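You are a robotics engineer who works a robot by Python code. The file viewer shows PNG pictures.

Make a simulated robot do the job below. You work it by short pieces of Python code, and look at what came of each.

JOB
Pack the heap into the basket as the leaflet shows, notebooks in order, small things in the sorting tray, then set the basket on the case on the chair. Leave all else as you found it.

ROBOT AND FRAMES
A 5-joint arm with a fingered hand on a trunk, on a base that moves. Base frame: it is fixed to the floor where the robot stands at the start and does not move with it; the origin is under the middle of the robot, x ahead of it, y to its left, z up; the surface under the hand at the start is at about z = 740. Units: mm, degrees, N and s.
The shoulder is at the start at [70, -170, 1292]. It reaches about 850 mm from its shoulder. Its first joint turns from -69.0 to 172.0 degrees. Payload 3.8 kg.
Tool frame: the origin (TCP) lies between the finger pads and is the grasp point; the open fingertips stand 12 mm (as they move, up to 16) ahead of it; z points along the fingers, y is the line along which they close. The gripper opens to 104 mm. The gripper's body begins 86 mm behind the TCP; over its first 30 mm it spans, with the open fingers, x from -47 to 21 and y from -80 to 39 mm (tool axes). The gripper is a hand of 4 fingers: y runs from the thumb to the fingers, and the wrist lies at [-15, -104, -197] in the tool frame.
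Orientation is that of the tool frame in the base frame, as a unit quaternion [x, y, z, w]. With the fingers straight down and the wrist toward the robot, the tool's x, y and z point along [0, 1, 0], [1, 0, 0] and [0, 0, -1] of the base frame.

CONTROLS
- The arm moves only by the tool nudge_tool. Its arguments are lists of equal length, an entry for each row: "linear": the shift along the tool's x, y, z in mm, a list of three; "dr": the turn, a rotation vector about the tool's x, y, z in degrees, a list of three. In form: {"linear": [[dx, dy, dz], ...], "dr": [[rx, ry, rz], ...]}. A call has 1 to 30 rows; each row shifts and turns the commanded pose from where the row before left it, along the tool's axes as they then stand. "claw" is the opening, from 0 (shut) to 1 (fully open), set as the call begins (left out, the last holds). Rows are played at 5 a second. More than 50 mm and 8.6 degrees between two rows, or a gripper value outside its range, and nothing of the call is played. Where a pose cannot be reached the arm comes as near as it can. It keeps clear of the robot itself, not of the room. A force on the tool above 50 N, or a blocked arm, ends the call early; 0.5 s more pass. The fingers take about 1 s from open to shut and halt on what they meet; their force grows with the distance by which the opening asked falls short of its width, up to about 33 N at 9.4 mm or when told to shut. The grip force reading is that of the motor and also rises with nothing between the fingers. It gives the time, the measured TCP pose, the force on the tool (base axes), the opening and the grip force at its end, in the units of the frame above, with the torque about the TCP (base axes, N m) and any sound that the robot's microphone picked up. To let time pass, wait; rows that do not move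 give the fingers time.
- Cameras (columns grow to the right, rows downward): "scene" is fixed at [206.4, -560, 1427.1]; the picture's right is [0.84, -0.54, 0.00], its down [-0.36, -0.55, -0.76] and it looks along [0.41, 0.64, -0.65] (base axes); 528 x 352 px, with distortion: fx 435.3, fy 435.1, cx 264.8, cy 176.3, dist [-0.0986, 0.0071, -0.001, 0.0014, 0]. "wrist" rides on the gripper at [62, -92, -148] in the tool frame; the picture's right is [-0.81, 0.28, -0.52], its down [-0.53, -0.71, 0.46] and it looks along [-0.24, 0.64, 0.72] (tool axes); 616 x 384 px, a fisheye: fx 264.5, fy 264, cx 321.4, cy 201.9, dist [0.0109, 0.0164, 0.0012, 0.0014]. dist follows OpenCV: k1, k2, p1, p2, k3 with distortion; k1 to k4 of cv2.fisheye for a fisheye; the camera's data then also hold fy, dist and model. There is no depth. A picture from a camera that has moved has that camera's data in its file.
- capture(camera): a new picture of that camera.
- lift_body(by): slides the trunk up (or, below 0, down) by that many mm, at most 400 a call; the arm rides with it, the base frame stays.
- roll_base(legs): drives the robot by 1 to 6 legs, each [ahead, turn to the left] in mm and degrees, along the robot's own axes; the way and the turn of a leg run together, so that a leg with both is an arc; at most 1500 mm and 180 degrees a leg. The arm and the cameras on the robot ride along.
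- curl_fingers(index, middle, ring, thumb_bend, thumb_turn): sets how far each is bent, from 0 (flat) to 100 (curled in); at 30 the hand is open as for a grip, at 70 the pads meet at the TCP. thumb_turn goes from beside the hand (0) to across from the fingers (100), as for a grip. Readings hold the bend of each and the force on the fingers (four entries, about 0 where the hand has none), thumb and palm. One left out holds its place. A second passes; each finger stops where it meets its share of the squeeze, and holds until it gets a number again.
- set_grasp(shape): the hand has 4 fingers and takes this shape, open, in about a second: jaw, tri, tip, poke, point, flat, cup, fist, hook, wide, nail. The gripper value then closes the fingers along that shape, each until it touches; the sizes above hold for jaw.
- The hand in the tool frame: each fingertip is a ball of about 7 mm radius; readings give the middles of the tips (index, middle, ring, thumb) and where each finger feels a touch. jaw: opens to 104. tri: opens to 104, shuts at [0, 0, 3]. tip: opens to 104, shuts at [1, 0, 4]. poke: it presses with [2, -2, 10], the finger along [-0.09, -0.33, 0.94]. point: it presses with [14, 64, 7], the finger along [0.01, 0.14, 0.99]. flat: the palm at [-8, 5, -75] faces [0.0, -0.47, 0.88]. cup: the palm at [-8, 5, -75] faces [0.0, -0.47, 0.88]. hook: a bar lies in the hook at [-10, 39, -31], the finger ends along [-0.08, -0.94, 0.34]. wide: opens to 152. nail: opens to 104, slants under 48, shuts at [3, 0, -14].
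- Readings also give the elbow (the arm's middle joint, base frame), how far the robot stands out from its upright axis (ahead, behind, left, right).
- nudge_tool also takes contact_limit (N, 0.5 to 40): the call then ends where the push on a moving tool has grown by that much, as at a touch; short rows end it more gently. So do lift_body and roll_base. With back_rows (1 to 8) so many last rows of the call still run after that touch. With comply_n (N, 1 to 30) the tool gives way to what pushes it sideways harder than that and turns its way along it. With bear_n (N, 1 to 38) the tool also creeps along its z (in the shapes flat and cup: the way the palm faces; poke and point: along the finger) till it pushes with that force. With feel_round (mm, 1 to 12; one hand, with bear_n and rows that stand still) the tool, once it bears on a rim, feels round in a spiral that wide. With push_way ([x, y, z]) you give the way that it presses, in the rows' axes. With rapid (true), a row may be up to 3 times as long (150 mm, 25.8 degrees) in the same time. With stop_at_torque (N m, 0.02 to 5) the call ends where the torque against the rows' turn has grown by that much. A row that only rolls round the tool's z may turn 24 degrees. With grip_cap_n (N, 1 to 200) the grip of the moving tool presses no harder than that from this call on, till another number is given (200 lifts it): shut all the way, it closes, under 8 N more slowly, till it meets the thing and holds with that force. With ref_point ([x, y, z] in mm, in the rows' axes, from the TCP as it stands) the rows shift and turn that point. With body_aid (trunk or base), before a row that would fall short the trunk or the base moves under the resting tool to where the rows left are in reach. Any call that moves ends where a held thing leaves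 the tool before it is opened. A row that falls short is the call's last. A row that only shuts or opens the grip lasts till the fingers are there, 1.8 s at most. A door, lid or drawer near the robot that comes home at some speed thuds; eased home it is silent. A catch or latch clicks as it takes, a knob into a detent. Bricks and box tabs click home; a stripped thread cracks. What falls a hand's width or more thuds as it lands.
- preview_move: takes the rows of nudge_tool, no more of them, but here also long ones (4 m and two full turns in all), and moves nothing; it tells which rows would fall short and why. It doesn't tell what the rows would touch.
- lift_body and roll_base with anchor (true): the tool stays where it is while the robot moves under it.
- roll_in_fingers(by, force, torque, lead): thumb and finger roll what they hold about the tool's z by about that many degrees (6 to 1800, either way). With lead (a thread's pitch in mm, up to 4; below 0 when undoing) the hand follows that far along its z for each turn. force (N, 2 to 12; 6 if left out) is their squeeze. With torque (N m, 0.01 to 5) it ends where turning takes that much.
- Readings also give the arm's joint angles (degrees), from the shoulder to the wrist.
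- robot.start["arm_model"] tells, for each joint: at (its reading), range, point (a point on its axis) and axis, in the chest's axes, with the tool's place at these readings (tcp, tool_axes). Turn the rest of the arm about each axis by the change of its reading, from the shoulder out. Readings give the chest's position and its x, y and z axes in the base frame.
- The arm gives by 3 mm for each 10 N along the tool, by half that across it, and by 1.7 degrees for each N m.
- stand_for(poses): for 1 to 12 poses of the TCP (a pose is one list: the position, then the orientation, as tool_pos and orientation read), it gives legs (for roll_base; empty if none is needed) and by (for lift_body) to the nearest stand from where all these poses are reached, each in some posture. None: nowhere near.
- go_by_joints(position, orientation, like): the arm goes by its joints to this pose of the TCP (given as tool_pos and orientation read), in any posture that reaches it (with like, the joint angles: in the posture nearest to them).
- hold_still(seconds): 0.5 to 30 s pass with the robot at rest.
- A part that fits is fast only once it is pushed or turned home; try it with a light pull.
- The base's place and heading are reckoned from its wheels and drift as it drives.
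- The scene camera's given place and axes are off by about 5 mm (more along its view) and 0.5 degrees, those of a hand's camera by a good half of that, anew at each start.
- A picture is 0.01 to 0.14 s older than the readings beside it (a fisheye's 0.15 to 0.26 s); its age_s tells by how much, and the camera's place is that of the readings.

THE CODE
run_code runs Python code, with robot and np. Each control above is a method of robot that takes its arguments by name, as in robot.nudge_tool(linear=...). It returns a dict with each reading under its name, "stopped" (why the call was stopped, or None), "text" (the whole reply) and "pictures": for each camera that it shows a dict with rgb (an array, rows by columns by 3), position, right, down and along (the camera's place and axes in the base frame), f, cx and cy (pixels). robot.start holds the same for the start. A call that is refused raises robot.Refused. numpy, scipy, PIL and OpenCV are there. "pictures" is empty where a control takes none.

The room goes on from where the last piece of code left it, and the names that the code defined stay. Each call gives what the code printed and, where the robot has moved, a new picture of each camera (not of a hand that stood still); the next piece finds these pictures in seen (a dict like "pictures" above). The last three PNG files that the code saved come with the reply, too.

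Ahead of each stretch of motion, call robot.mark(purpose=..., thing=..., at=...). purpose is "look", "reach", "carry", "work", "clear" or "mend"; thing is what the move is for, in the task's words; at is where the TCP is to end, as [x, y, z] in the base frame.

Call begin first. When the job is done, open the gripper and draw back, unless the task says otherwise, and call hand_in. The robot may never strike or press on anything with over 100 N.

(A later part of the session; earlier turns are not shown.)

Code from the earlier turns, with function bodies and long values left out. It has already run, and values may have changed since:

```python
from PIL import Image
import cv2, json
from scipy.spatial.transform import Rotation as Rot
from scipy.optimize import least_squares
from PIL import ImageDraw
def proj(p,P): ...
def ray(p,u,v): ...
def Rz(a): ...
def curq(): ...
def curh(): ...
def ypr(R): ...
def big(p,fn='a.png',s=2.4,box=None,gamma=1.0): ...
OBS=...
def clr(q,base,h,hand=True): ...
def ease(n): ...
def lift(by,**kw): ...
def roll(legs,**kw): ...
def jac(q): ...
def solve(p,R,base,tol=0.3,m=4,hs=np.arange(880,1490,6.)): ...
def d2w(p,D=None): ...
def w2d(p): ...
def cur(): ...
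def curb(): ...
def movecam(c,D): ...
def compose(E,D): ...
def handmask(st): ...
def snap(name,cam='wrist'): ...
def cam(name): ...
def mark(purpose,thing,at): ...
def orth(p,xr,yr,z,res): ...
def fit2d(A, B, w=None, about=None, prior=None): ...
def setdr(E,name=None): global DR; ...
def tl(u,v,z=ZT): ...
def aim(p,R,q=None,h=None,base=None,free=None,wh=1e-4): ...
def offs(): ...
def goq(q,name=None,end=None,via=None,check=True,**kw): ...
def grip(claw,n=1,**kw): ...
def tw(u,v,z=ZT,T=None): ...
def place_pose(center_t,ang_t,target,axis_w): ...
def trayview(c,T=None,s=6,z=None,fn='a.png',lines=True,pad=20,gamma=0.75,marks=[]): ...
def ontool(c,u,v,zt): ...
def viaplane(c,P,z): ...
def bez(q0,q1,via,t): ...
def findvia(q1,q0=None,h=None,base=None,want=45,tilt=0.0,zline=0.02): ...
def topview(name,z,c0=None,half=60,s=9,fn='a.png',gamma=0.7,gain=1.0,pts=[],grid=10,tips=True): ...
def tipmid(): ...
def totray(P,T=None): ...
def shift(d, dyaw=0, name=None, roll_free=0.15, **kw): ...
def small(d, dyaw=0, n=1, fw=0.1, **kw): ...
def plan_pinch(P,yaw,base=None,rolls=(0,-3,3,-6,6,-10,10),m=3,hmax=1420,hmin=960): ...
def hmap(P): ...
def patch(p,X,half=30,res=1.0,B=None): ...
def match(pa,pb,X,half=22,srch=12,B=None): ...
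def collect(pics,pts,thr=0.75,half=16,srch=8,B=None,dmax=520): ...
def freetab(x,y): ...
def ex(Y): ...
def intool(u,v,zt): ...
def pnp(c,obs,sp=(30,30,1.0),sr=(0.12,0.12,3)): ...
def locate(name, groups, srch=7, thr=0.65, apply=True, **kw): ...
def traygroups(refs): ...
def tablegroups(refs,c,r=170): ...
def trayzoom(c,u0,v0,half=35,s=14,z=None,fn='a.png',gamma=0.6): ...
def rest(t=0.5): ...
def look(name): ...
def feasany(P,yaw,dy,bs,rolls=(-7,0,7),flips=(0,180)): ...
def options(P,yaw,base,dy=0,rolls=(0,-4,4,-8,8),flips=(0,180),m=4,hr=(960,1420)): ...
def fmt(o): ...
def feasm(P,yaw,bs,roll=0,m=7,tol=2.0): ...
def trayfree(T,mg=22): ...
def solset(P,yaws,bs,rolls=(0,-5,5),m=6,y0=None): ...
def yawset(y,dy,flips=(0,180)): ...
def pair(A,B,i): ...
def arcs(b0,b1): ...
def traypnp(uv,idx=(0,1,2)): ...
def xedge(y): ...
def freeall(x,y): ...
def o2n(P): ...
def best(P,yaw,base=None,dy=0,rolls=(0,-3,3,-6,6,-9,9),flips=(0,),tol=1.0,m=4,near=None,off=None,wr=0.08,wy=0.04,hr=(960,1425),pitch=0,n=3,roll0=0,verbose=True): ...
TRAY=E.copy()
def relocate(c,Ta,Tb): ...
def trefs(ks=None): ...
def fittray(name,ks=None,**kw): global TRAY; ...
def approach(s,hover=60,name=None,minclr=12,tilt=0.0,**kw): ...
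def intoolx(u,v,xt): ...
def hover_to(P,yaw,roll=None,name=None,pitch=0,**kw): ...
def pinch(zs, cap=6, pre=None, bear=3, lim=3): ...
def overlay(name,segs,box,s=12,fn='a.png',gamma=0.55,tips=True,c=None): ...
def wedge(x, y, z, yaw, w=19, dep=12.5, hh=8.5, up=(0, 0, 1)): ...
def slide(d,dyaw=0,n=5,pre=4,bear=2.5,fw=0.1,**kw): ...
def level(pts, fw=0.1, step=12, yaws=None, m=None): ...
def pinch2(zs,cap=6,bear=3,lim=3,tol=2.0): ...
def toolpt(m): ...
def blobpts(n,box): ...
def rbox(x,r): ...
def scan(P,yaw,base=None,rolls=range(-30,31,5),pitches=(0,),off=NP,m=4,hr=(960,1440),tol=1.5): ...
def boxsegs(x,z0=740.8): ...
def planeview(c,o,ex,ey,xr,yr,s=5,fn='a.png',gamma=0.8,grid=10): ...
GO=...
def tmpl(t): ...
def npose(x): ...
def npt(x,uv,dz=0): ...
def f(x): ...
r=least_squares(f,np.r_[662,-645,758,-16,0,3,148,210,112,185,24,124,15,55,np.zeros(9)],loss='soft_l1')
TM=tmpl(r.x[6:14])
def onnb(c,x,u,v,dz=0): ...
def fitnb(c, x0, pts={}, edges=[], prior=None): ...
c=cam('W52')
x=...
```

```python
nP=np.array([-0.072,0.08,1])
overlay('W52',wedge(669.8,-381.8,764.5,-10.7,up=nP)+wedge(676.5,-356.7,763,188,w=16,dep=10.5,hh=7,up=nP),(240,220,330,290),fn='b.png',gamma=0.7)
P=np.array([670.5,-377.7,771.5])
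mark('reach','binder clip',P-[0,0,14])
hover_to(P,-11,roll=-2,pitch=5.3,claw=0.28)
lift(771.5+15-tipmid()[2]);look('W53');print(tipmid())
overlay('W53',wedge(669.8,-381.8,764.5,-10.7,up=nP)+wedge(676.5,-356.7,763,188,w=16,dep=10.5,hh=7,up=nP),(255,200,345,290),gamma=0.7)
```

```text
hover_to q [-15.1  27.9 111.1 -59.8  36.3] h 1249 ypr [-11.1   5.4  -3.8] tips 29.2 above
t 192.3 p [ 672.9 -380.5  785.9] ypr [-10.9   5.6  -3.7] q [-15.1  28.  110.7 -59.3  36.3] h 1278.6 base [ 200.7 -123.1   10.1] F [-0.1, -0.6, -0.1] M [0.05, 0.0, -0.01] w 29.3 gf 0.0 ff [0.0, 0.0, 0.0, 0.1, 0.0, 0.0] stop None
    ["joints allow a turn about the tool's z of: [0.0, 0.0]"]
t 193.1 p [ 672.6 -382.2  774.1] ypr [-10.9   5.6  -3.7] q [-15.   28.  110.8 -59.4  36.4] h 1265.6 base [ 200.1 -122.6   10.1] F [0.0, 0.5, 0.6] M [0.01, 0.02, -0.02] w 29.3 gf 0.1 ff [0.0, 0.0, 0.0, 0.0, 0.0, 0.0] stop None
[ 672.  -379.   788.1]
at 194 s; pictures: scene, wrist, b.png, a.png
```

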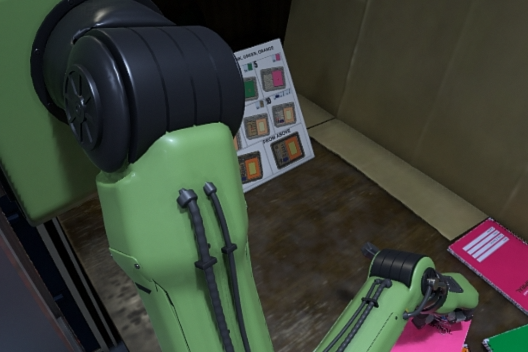

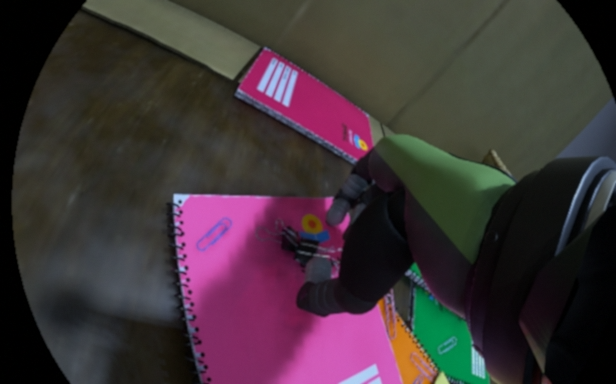

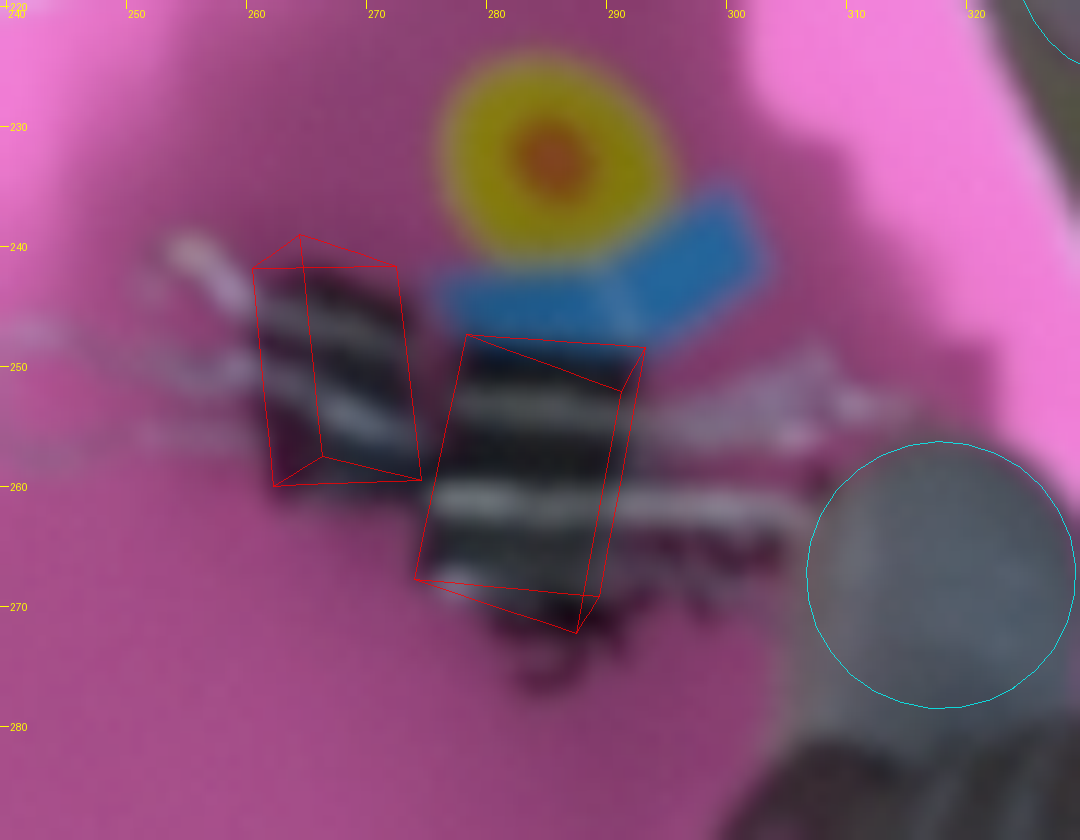

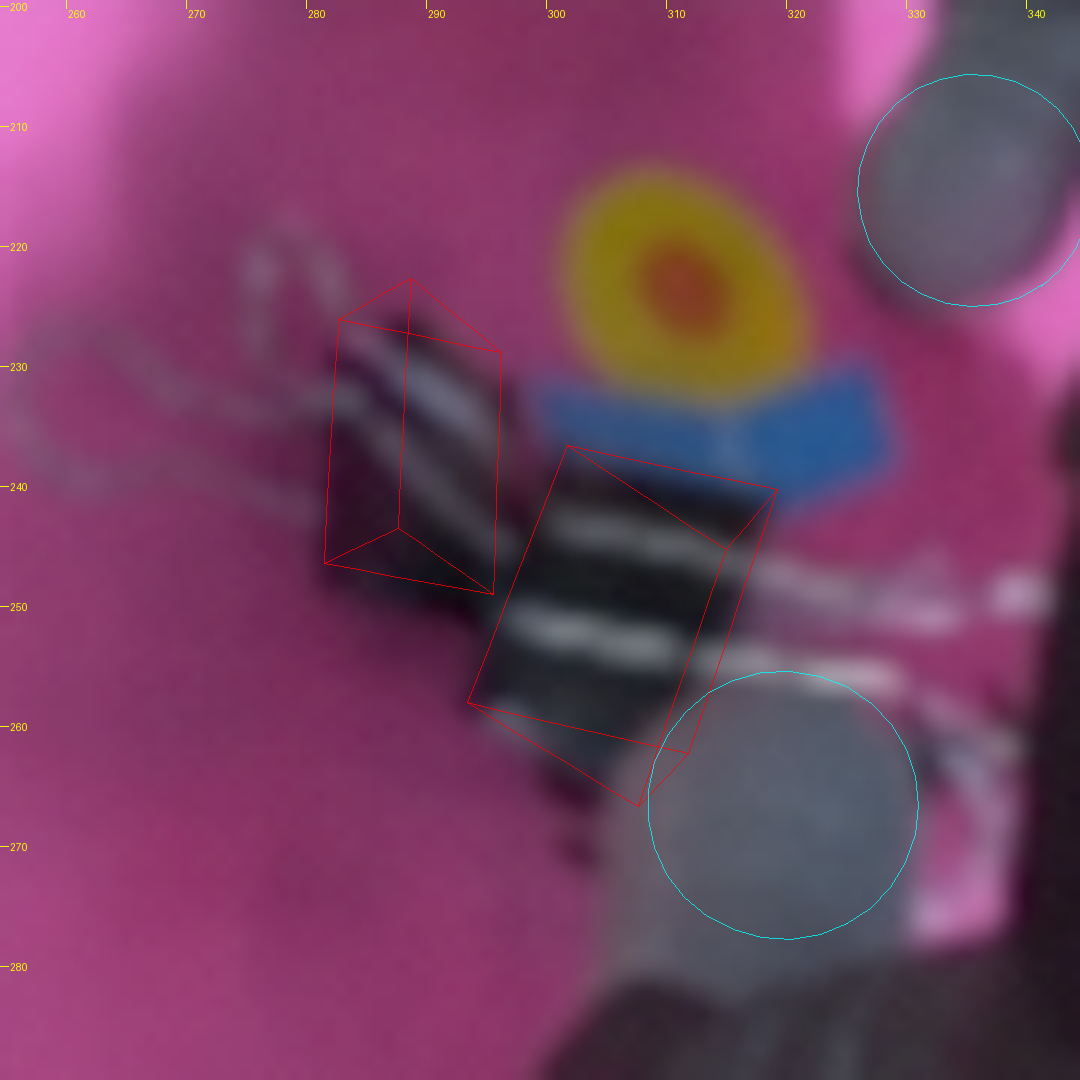

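```python
d=np.array([670.0,-377.8])-toolpt([2.3,-0.3,-14.5])[:2];print(d)
small((d[0],d[1],0))
lift(-32,contact_limit=3);print(tipmid(),toolpt([2.3,-0.3,-14.5]))
look('W54');zs=toolpt([2.3,-0.3,-14.5])[2]-7;print(zs)
overlay('W54',wedge(669.2,-381.8,zs,-10.7,up=nP),(265,195,355,285),gamma=0.7)
```

```text
[-1.6  0.9]
small: lean [0.1 0.1 0. ] err 0.0
t 194.1 p [ 669.9 -380.9  773. ] ypr [-11.    5.5  -3.6] q [-15.3  28.  111.  -59.4  36.5] h 1265.7 base [ 200.  -122.6   10.1] F [0.3, 0.2, 0.1] M [-0.01, 0.0, 0.04] w 29.3 gf 0.0 ff [0.0, 0.0, 0.0, 0.0, 0.0, 0.0] stop None
    ["joints allow a turn about the tool's z of: [0.0, 0.0]"]
t 196.2 p [ 670.2 -380.9  751.8] ypr [-11.    5.5  -3.6] q [-15.3  28.  111.2 -59.5  36.4] h 1245.9 base [ 199.4 -122.7   10.1] F [0.4, 0.4, 1.2] M [0.0, 0.03, 0.0] w 29.3 gf 0.1 ff [0.0, 0.0, 0.0, 0.0, 2.0, 0.1] stop the force on the tool changed by as much as was asked; the commanded pose is now the measured one
    ['touch: [-, -, -, [-2.9, -23.9, -8.2]]', 'stopped: the force on the tool changed by as much as was asked; the commanded pose is now the measured one']
[ 669.4 -377.4  766.8] [ 669.1 -377.4  766. ]
759.1313843652605
at 197 s; pictures: scene, wrist, a.png
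```

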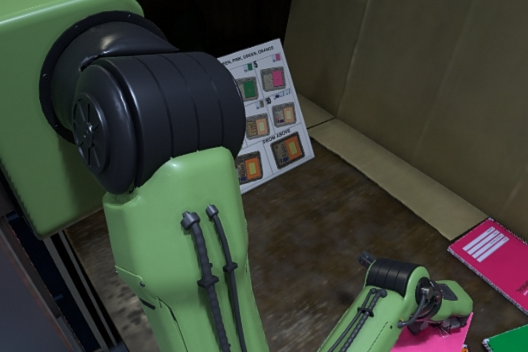

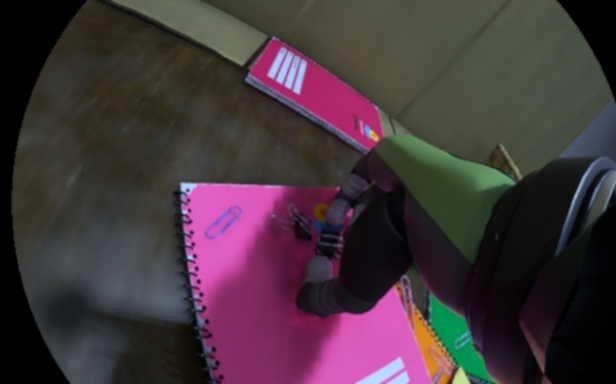

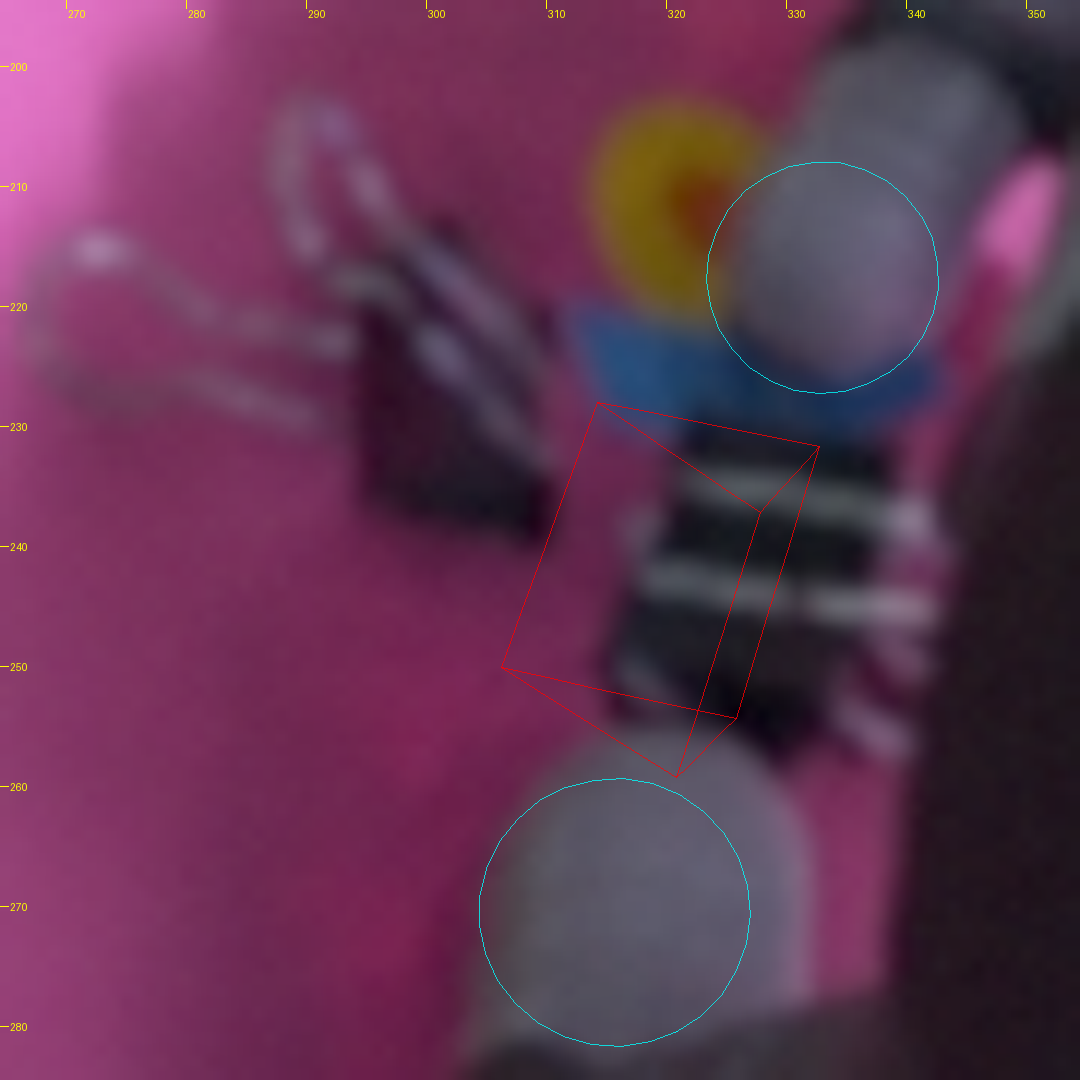

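```python
overlay('W54',wedge(668.2,-387.2,zs,-8,up=(-0.04,0.12,1)),(265,195,355,285),gamma=0.7,fn='b.png')
P=np.array([668.9,-382.2,767])
S=best(P,-8.5,rolls=(0,-1,1),roll0=-13,pitch=4.5);s=S[0]
mark('mend','binder clip',s['p'])
via,cl=findvia(s['q'],h=curh()+12)
lift(12)
goq(s['q'],via=via)
lift(771.5+15-tipmid()[2]);look('W55');print(tipmid())
overlay('W55',wedge(668.2,-387.2,764.5,-8,up=nP),(255,200,345,290),gamma=0.7)
```

```text
0.6 yaw -8(+0) roll -12 h 1176 m 21 q [-12, 32, 123, -77, 31] err 0.0
via [-0.2  0.   0.2 -0.1 -0. ] clear [-17, -12, -7, -3, 2, 7, 12, 17, 22, 27, 32, 37, 42, 47, 52] tilt 12.3
t 197.4 p [ 670.2 -381.   765.4] ypr [-11.    5.5  -3.6] q [-15.4  28.  111.2 -59.4  36.5] h 1256.6 base [ 199.  -123.4   10.1] F [-0.4, -0.6, 0.0] M [-0.01, -0.02, 0.0] w 29.1 gf 0.1 ff [0.1, 0.1, 0.0, 0.0, 0.0, 0.0] stop None
t 198.4 p [ 668.9 -390.3  834. ] ypr [ -8.7   4.5 -12. ] q [-12.3  31.9 122.6 -76.9  31.6] h 1256.1 base [ 199.3 -123.7   10.1] F [-0.1, 0.0, -0.9] M [0.02, 0.03, 0.02] w 29.7 gf 0.0 ff [0.1, 0.0, 0.1, 0.1, 0.0, 0.1] stop None
    ["joints allow a turn about the tool's z of: [0.0, 0.0]"]
t 199.7 p [ 668.5 -389.7  773.6] ypr [ -8.7   4.5 -12. ] q [-12.3  31.8 122.5 -76.9  31.6] h 1196.8 base [ 201.6 -122.9   10.1] F [0.7, 0.1, -1.0] M [0.01, 0.01, 0.0] w 29.7 gf 0.1 ff [0.0, 0.0, 0.0, 0.0, 0.0, 0.0] stop None
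[ 667.9 -384.7  786.7]
at 200 s; pictures: scene, wrist, b.png, a.png
```

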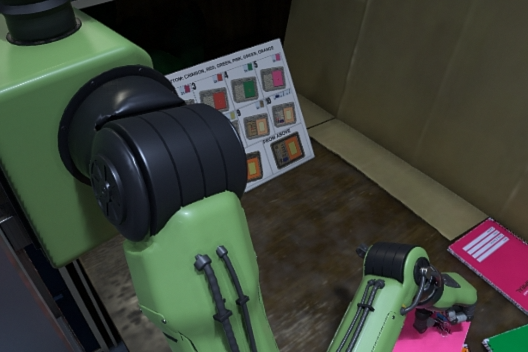

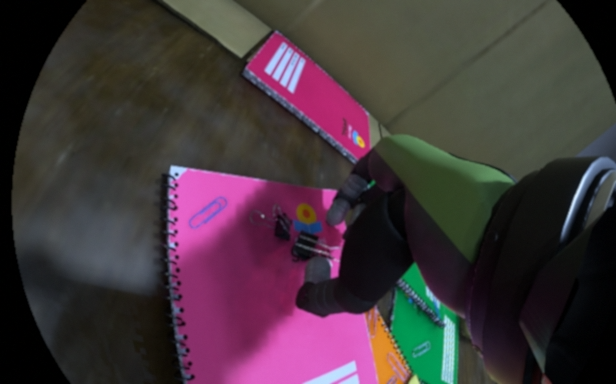

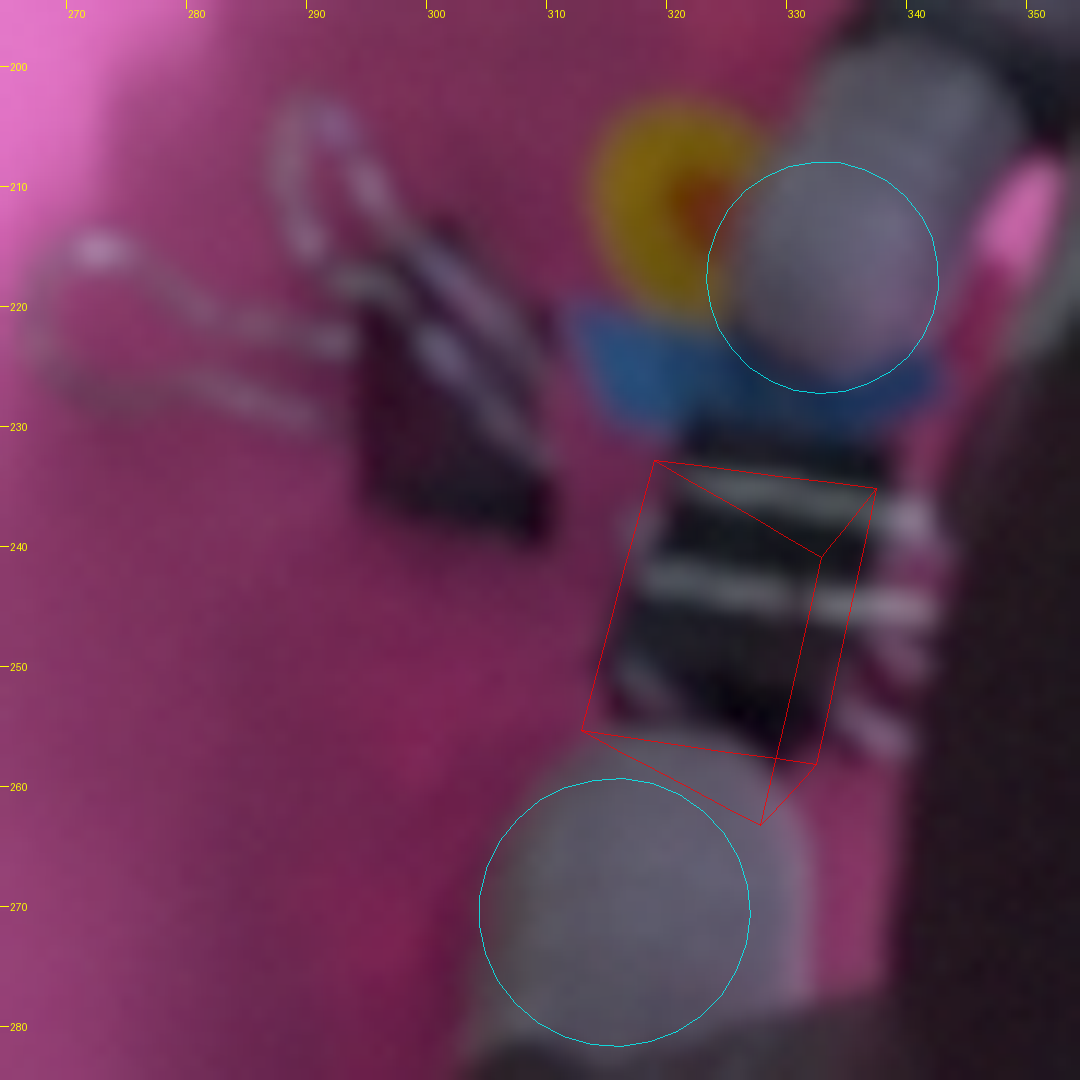

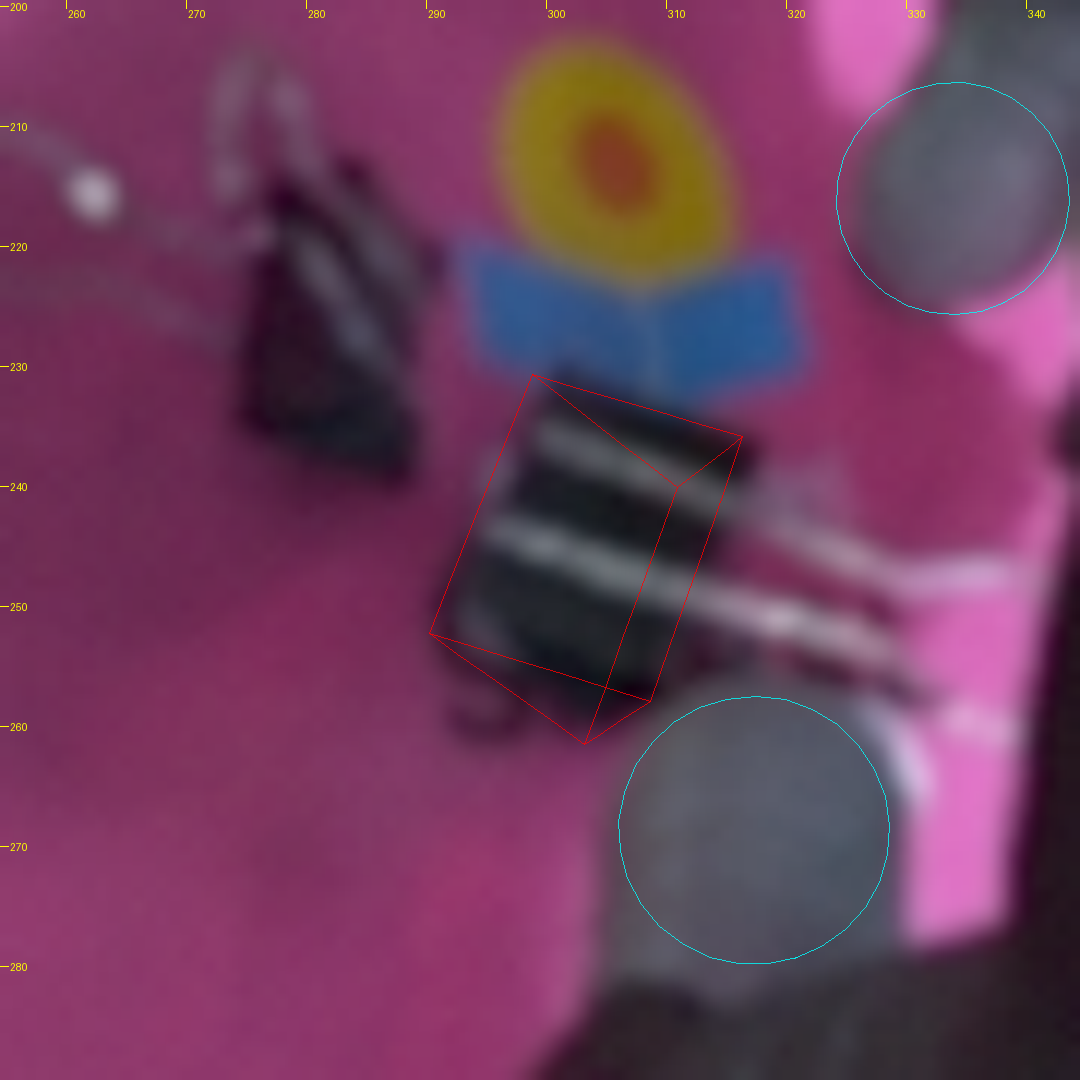

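```python
d=np.array([669.3,-382.3])-toolpt([2.3,-0.3,-14.5])[:2];print(d)
small((d[0],d[1],0))
lift(-30,contact_limit=3);print(tipmid(),toolpt([2.3,-0.3,-14.5]))
look('W56');zs=toolpt([2.3,-0.3,-14.5])[2]-7;print(zs)
overlay('W56',wedge(668.5,-387.7,zs,-8,up=(-0.06,0.1,1)),(265,195,355,285),gamma=0.7)
```

```text
[1.3 2.2]
small: lean [-0.1  0.3  0.1] err 0.01
t 200.8 p [ 669.5 -387.   772.5] ypr [ -8.5   4.3 -11.8] q [-11.9  31.4 122.3 -77.   31.2] h 1196.8 base [ 201.8 -123.    10.1] F [0.5, -0.1, 0.4] M [-0.01, 0.0, 0.02] w 29.7 gf 0.0 ff [0.0, 0.1, 0.0, 0.1, 0.0, 0.0] stop None
    ["joints allow a turn about the tool's z of: [0.0, 0.0]"]
t 202.8 p [ 669.6 -387.8  753.4] ypr [ -8.5   4.3 -11.8] q [-11.9  31.3 122.5 -77.2  31.1] h 1176.3 base [ 199.2 -124.    10.1] F [0.1, 0.6, 1.8] M [0.0, 0.07, -0.02] w 29.9 gf 0.0 ff [0.0, 0.0, 0.0, 0.0, 1.6, 0.1] stop the force on the tool changed by as much as was asked; the commanded pose is now the measured one
    ['touch: [-, -, -, [2.4, -23.8, -8.7]]', 'stopped: the force on the tool changed by as much as was asked; the commanded pose is now the measured one']
[ 669.6 -382.6  766.9] [ 669.  -382.4  767.1]
760.1569322507867
at 203 s; pictures: scene, wrist, a.png
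```

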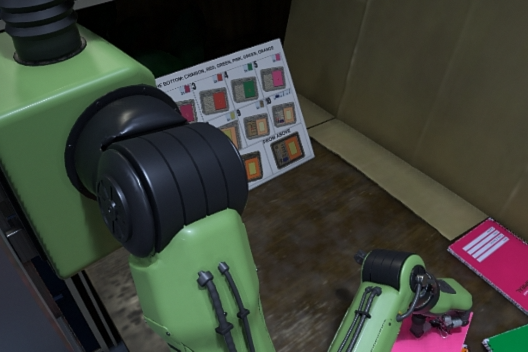

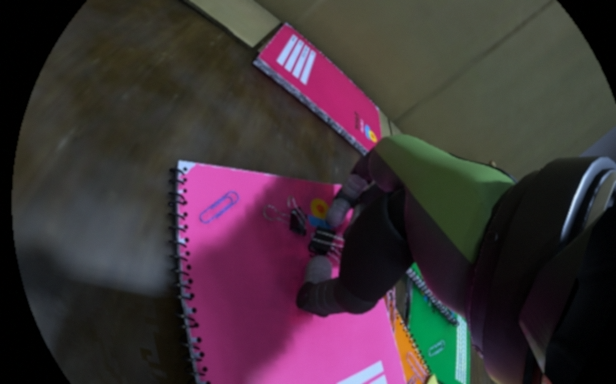

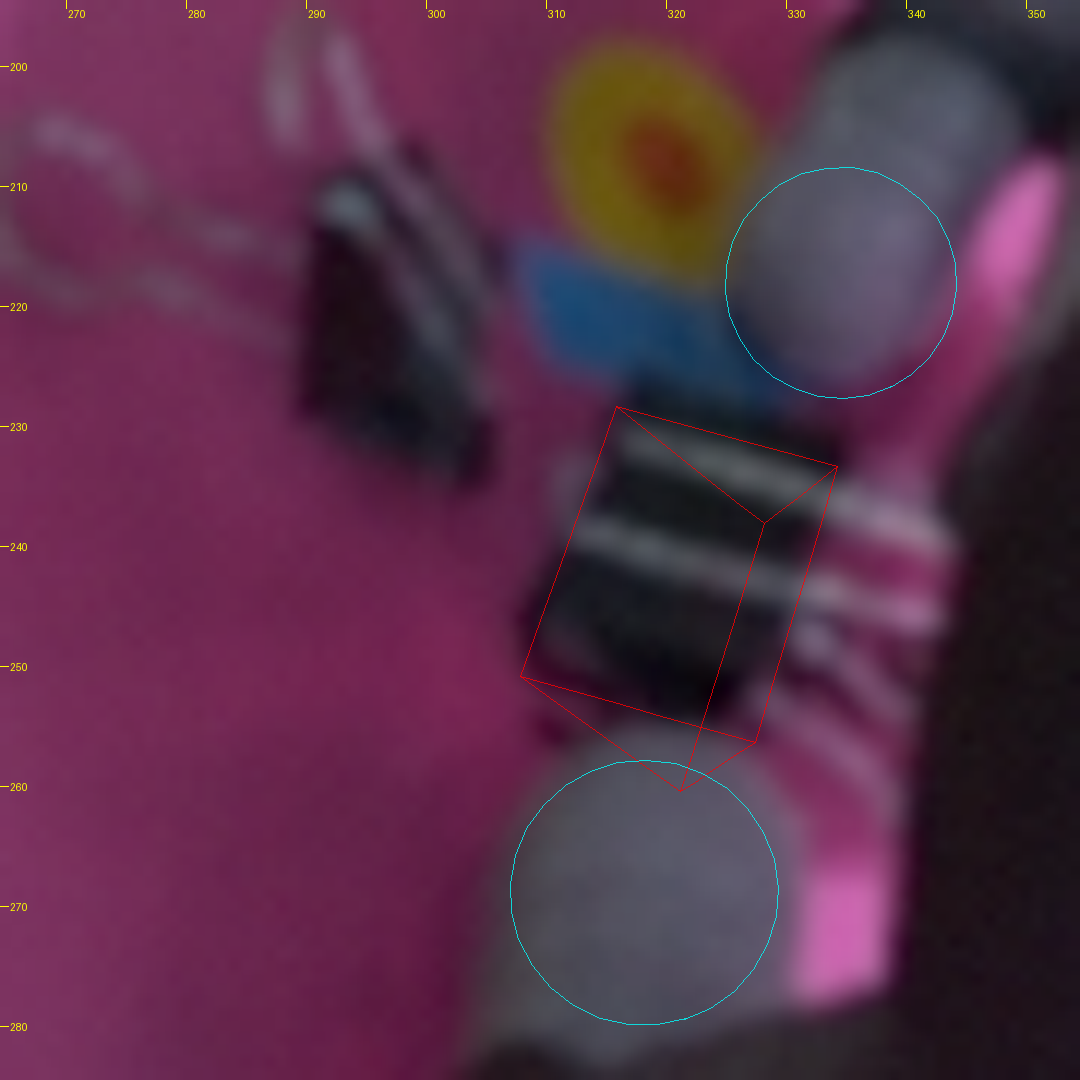

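```python
grip(0,n=4,grip_cap_n=6,bear_n=3)
snap('W57');big(cam('W57'),'a.png',s=10,box=(265,190,375,300),gamma=0.6)
S=best(tw(44.5,104,758),TRAY[2],rolls=(0,-1,1,2),roll0=-10);s=S[0]
```

```text
t 205.6 p [ 670.7 -387.7  752.6] ypr [ -8.5   4.3 -11.8] q [-11.8  31.3 122.3 -77.   31. ] h 1176.3 base [ 199.  -123.9   10.1] F [-0.9, 0.3, 2.7] M [0.02, 0.06, 0.01] w 14.4 gf 5.2 ff [7.1, 0.1, 0.0, 0.0, 8.9, 0.1] stop None
    ['mean force: [-0.7, 0.54, 2.73]', 'touch: [[1.9, 9.0, -12.2], -, -, [2.0, -11.4, -11.2]]', "joints allow a turn about the tool's z of: [0.0, 0.0]"]
   1.6 yaw -55(+0) roll -10 h 1360 m 31 q [-35, 47, 75, -41, 89] err 0.1
at 206 s; pictures: scene, wrist, a.png
```

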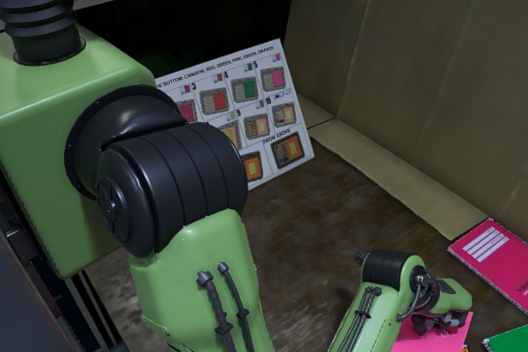

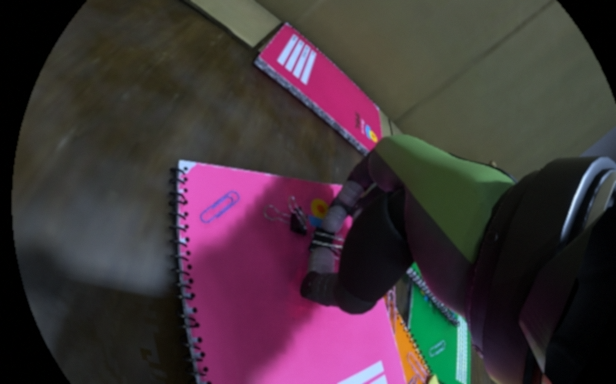

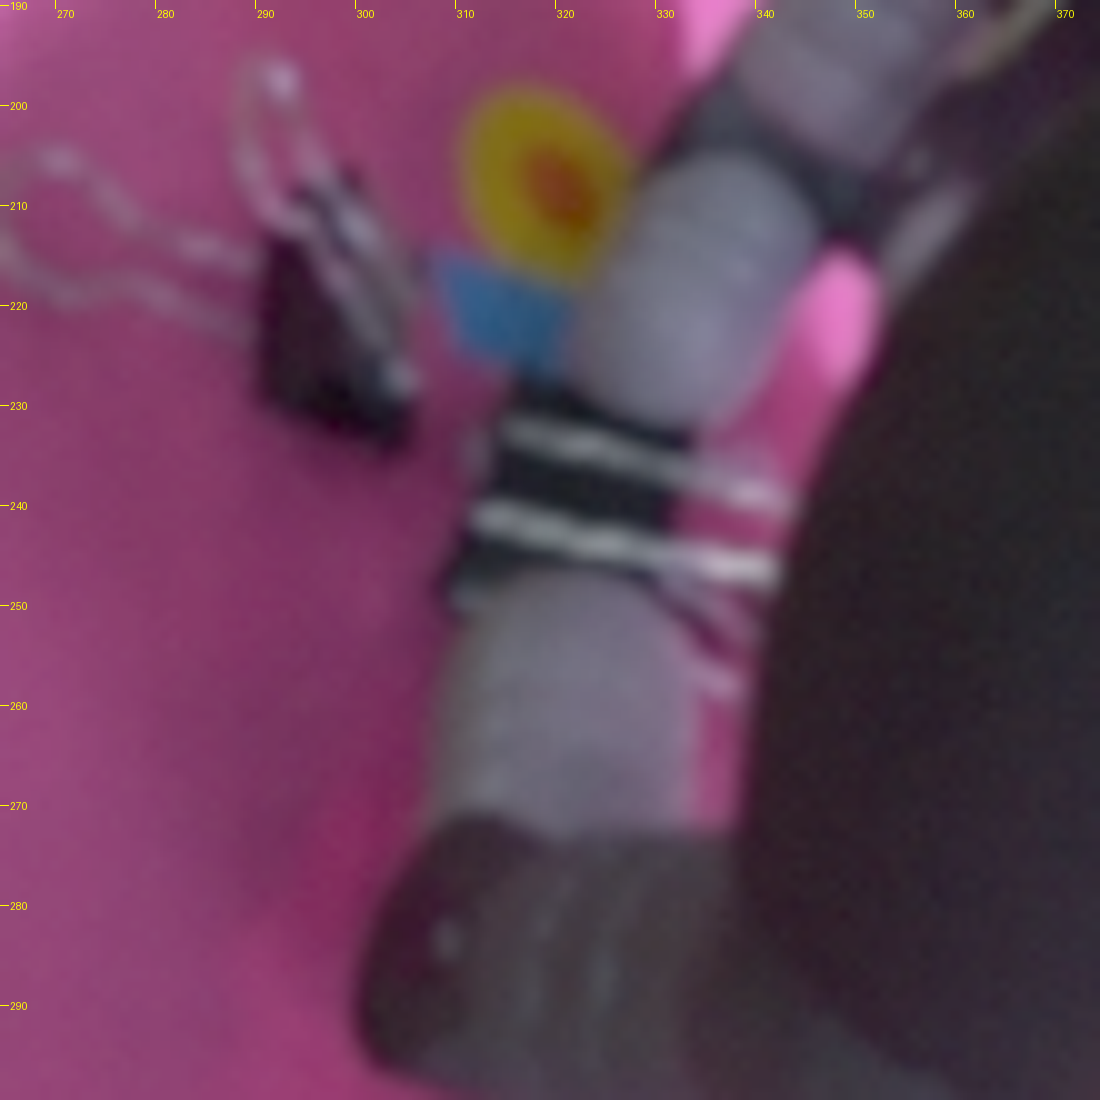

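```python
def carry(s,hover,name=None,minclr=8,**kw):
    hh=s['h']+hover;hm_=max(hh,curh()+15)
    for k in range(12):
        via,c=findvia(s['q'],h=hm_);q0=curq();cs=[clr(bez(q0,s['q'],via,t),curb(),hm_) for t in np.linspace(0,1,25)[3:-4]]
        if min(cs)>minclr: break
        hm_+=max(8,minclr-min(cs)+2)
    assert hm_<1486 and min(cs)>minclr,'too low'
    if hm_>curh()+1: lift(hm_-curh())
    r=goq(s['q'],via=via,**kw)
    if curh()-hh>8: lift(hh-curh())
    if name: look(name)
    return r
OBS['heap']=(295,995,-775,-270,778)
mark('carry','19 mm binder clip',s['p'])
carry(s,25,'W58');m=[2.5,-1,-14.3]
c=fittray('W58');print(totray(toolpt(m)))
trayview(c,s=6)
p=toolpt(m)+Rz(TRAY[2])@[0,-5,-7.5]
overlay('W58',wedge(p[0],p[1],p[2],ypr(cur()[1])[0]),(270,200,360,290),fn='b.png',c=c)
big(cam('W58'),'c.png',s=2.2,gamma=0.7)
```

```text
via [-2.6  6.5  5.1 -3.5 -0.6] clear [184, 171, 157, 144, 131, 118, 104, 91, 77, 64, 50, 36, 23, 10, -3] tilt 14.8
t 208.5 p [ 671.  -388.2  959.2] ypr [ -8.6   4.3 -11.7] q [-11.9  31.4 122.1 -76.7  31.2] h 1385.4 base [ 200.3 -122.9   10.1] F [0.0, -0.2, 0.3] M [0.01, 0.0, -0.02] w 14.1 gf 6.0 ff [6.7, 0.0, 0.0, 0.0, 6.2, 0.0] stop None
    ['touch: [[1.6, 8.6, -11.3], -, -, [0.4, -9.4, -12.8]]']
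t 211.4 p [ 464.9 -681.1  769.5] ypr [-55.1   0.1 -10.2] q [-35.1  46.7  74.7 -41.1  89.2] h 1385.4 base [ 200.3 -122.7   10.1] F [-0.6, -0.4, -0.7] M [0.02, -0.01, 0.01] w 14.0 gf 6.4 ff [6.5, 0.0, 0.0, 0.0, 6.1, 0.0] stop None
    ['touch: [[3.7, 9.3, -12.9], -, -, [1.8, -10.0, -13.0]]', "joints allow a turn about the tool's z of: [30.0, -10.0]"]
located: n 15 inliers 8 med 0.82 fix [-0.11, -0.6, -0.17, -0.01, 0.02, 0.1]
tray [ 357.8 -699.4  -55.5] dz 0.1
[ 45.  103.6 783. ]
at 212 s; pictures: scene, wrist, a.png, b.png, c.png
```

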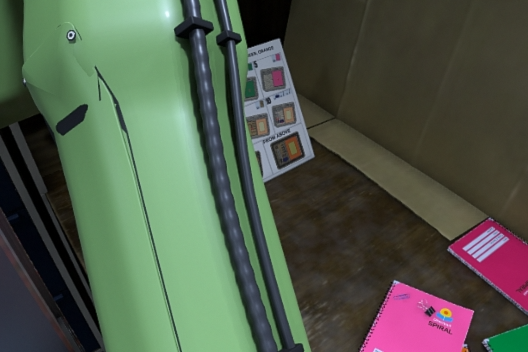

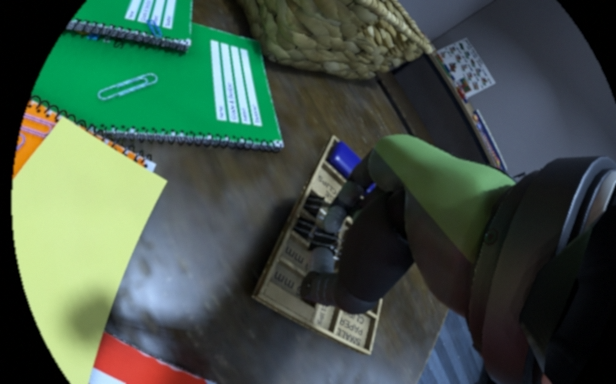

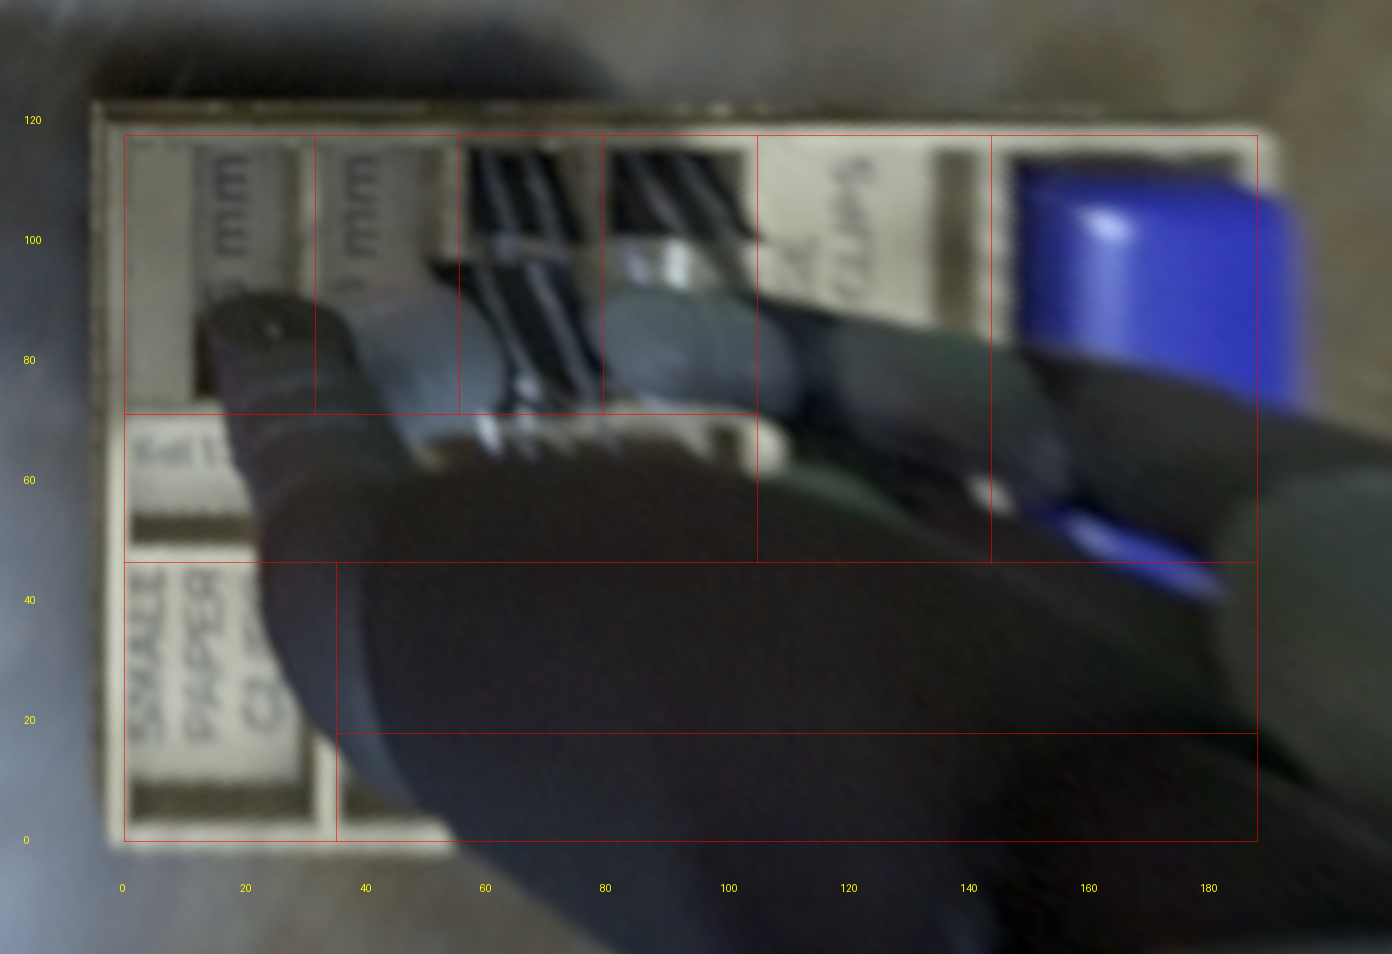

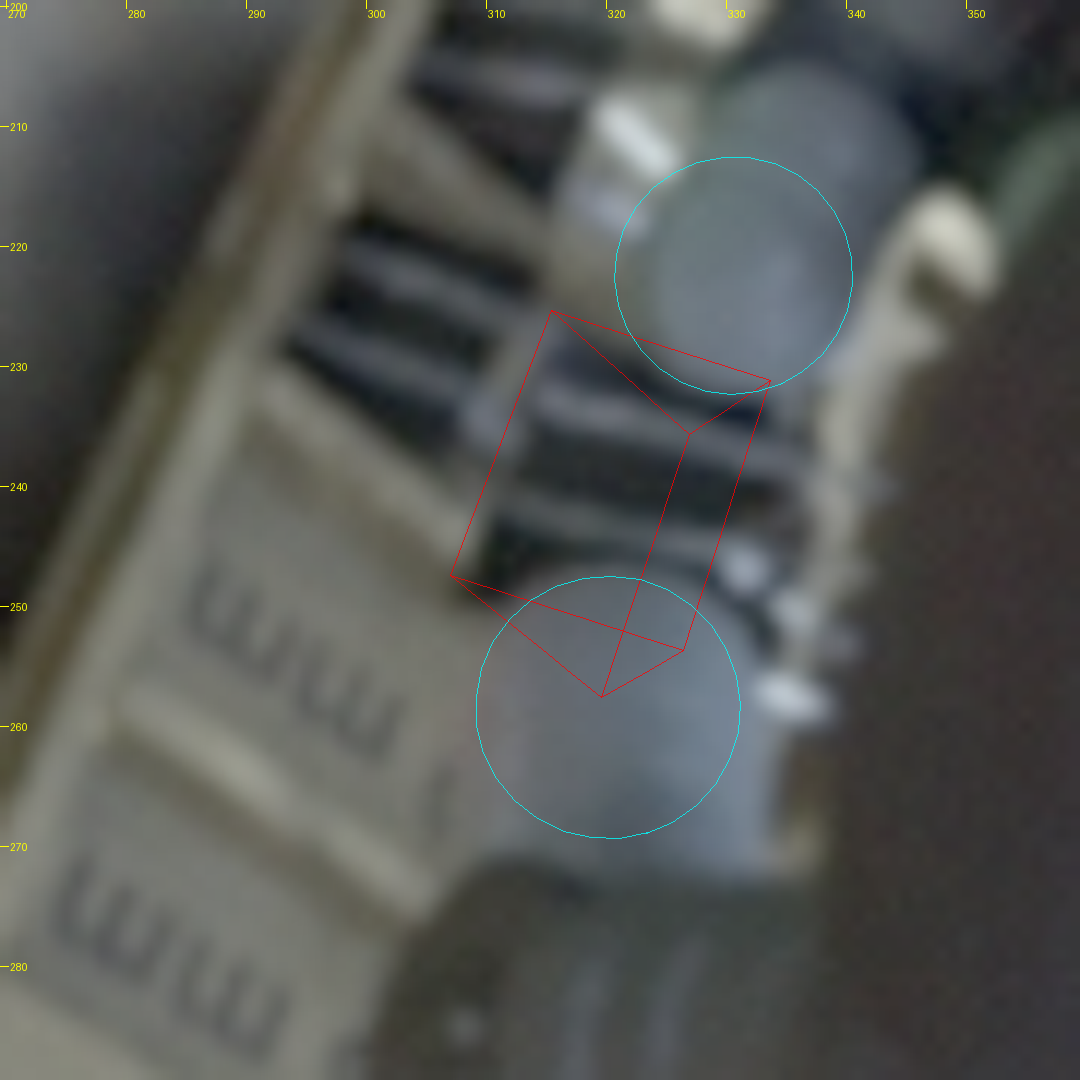

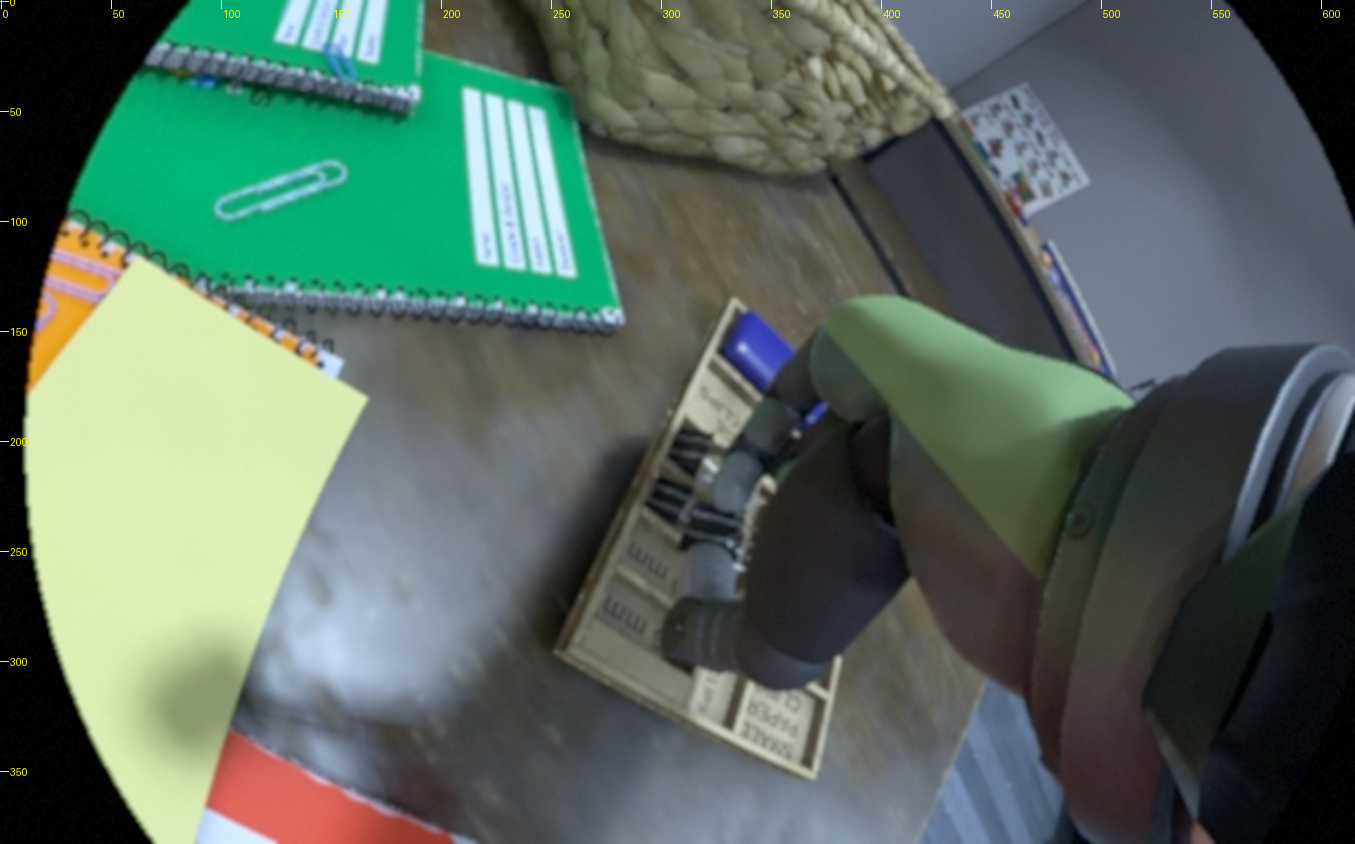

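```python
d=tw(43.8,106.2,0)-toolpt(m);print(d)
small((d[0],d[1],0),dyaw=TRAY[2]-1.5-ypr(cur()[1])[0])
lift(763-toolpt(m)[2]);look('W59');print(totray(toolpt(m)))
c=cam('W59');trayzoom(c,45,95,half=40,s=13,gamma=0.5)
p=toolpt([2.5,-1.6,-14.3])+Rz(TRAY[2])@[0,-5.6,-8]
overlay('W59',wedge(p[0],p[1],p[2],ypr(cur()[1])[0]+2)+[(tw(33,73.5),tw(33,115)),(tw(54.5,73.5),tw(54.5,115)),(tw(33,115),tw(54.5,115))],(270,200,360,290),fn='b.png',c=c)
```

```text
[   1.5    2.4 -783. ]
small: lean [-0.2  0.2  0.1] err 0.21
t 212.6 p [ 466.1 -678.5  770.7] ypr [-57.2   0.3 -10.1] q [-34.7  46.4  75.4 -43.2  90.5] h 1385.4 base [ 200.3 -122.7   10.1] F [0.7, -0.1, -0.1] M [0.03, -0.01, -0.01] w 14.0 gf 6.0 ff [6.5, 0.0, 0.0, 0.0, 6.1, 0.1] stop None
    ['touch: [[3.0, 9.2, -13.3], -, -, [0.8, -9.6, -12.9]]', "joints allow a turn about the tool's z of: [30.0, -10.0]"]
t 213.5 p [ 466.4 -678.3  747.8] ypr [-57.2   0.3 -10.1] q [-34.4  46.3  75.  -42.9  90.3] h 1363.6 base [ 200.8 -122.8   10.1] F [-0.2, 0.8, -0.6] M [-0.01, 0.04, 0.0] w 14.0 gf 5.5 ff [6.5, 0.2, 0.0, 0.1, 6.1, 0.1] stop None
    ['touch: [[3.1, 9.4, -12.3], -, -, [0.6, -9.5, -12.6]]']
[ 43.3 106.6 761.1]
at 214 s; pictures: scene, wrist, a.png, b.png
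```

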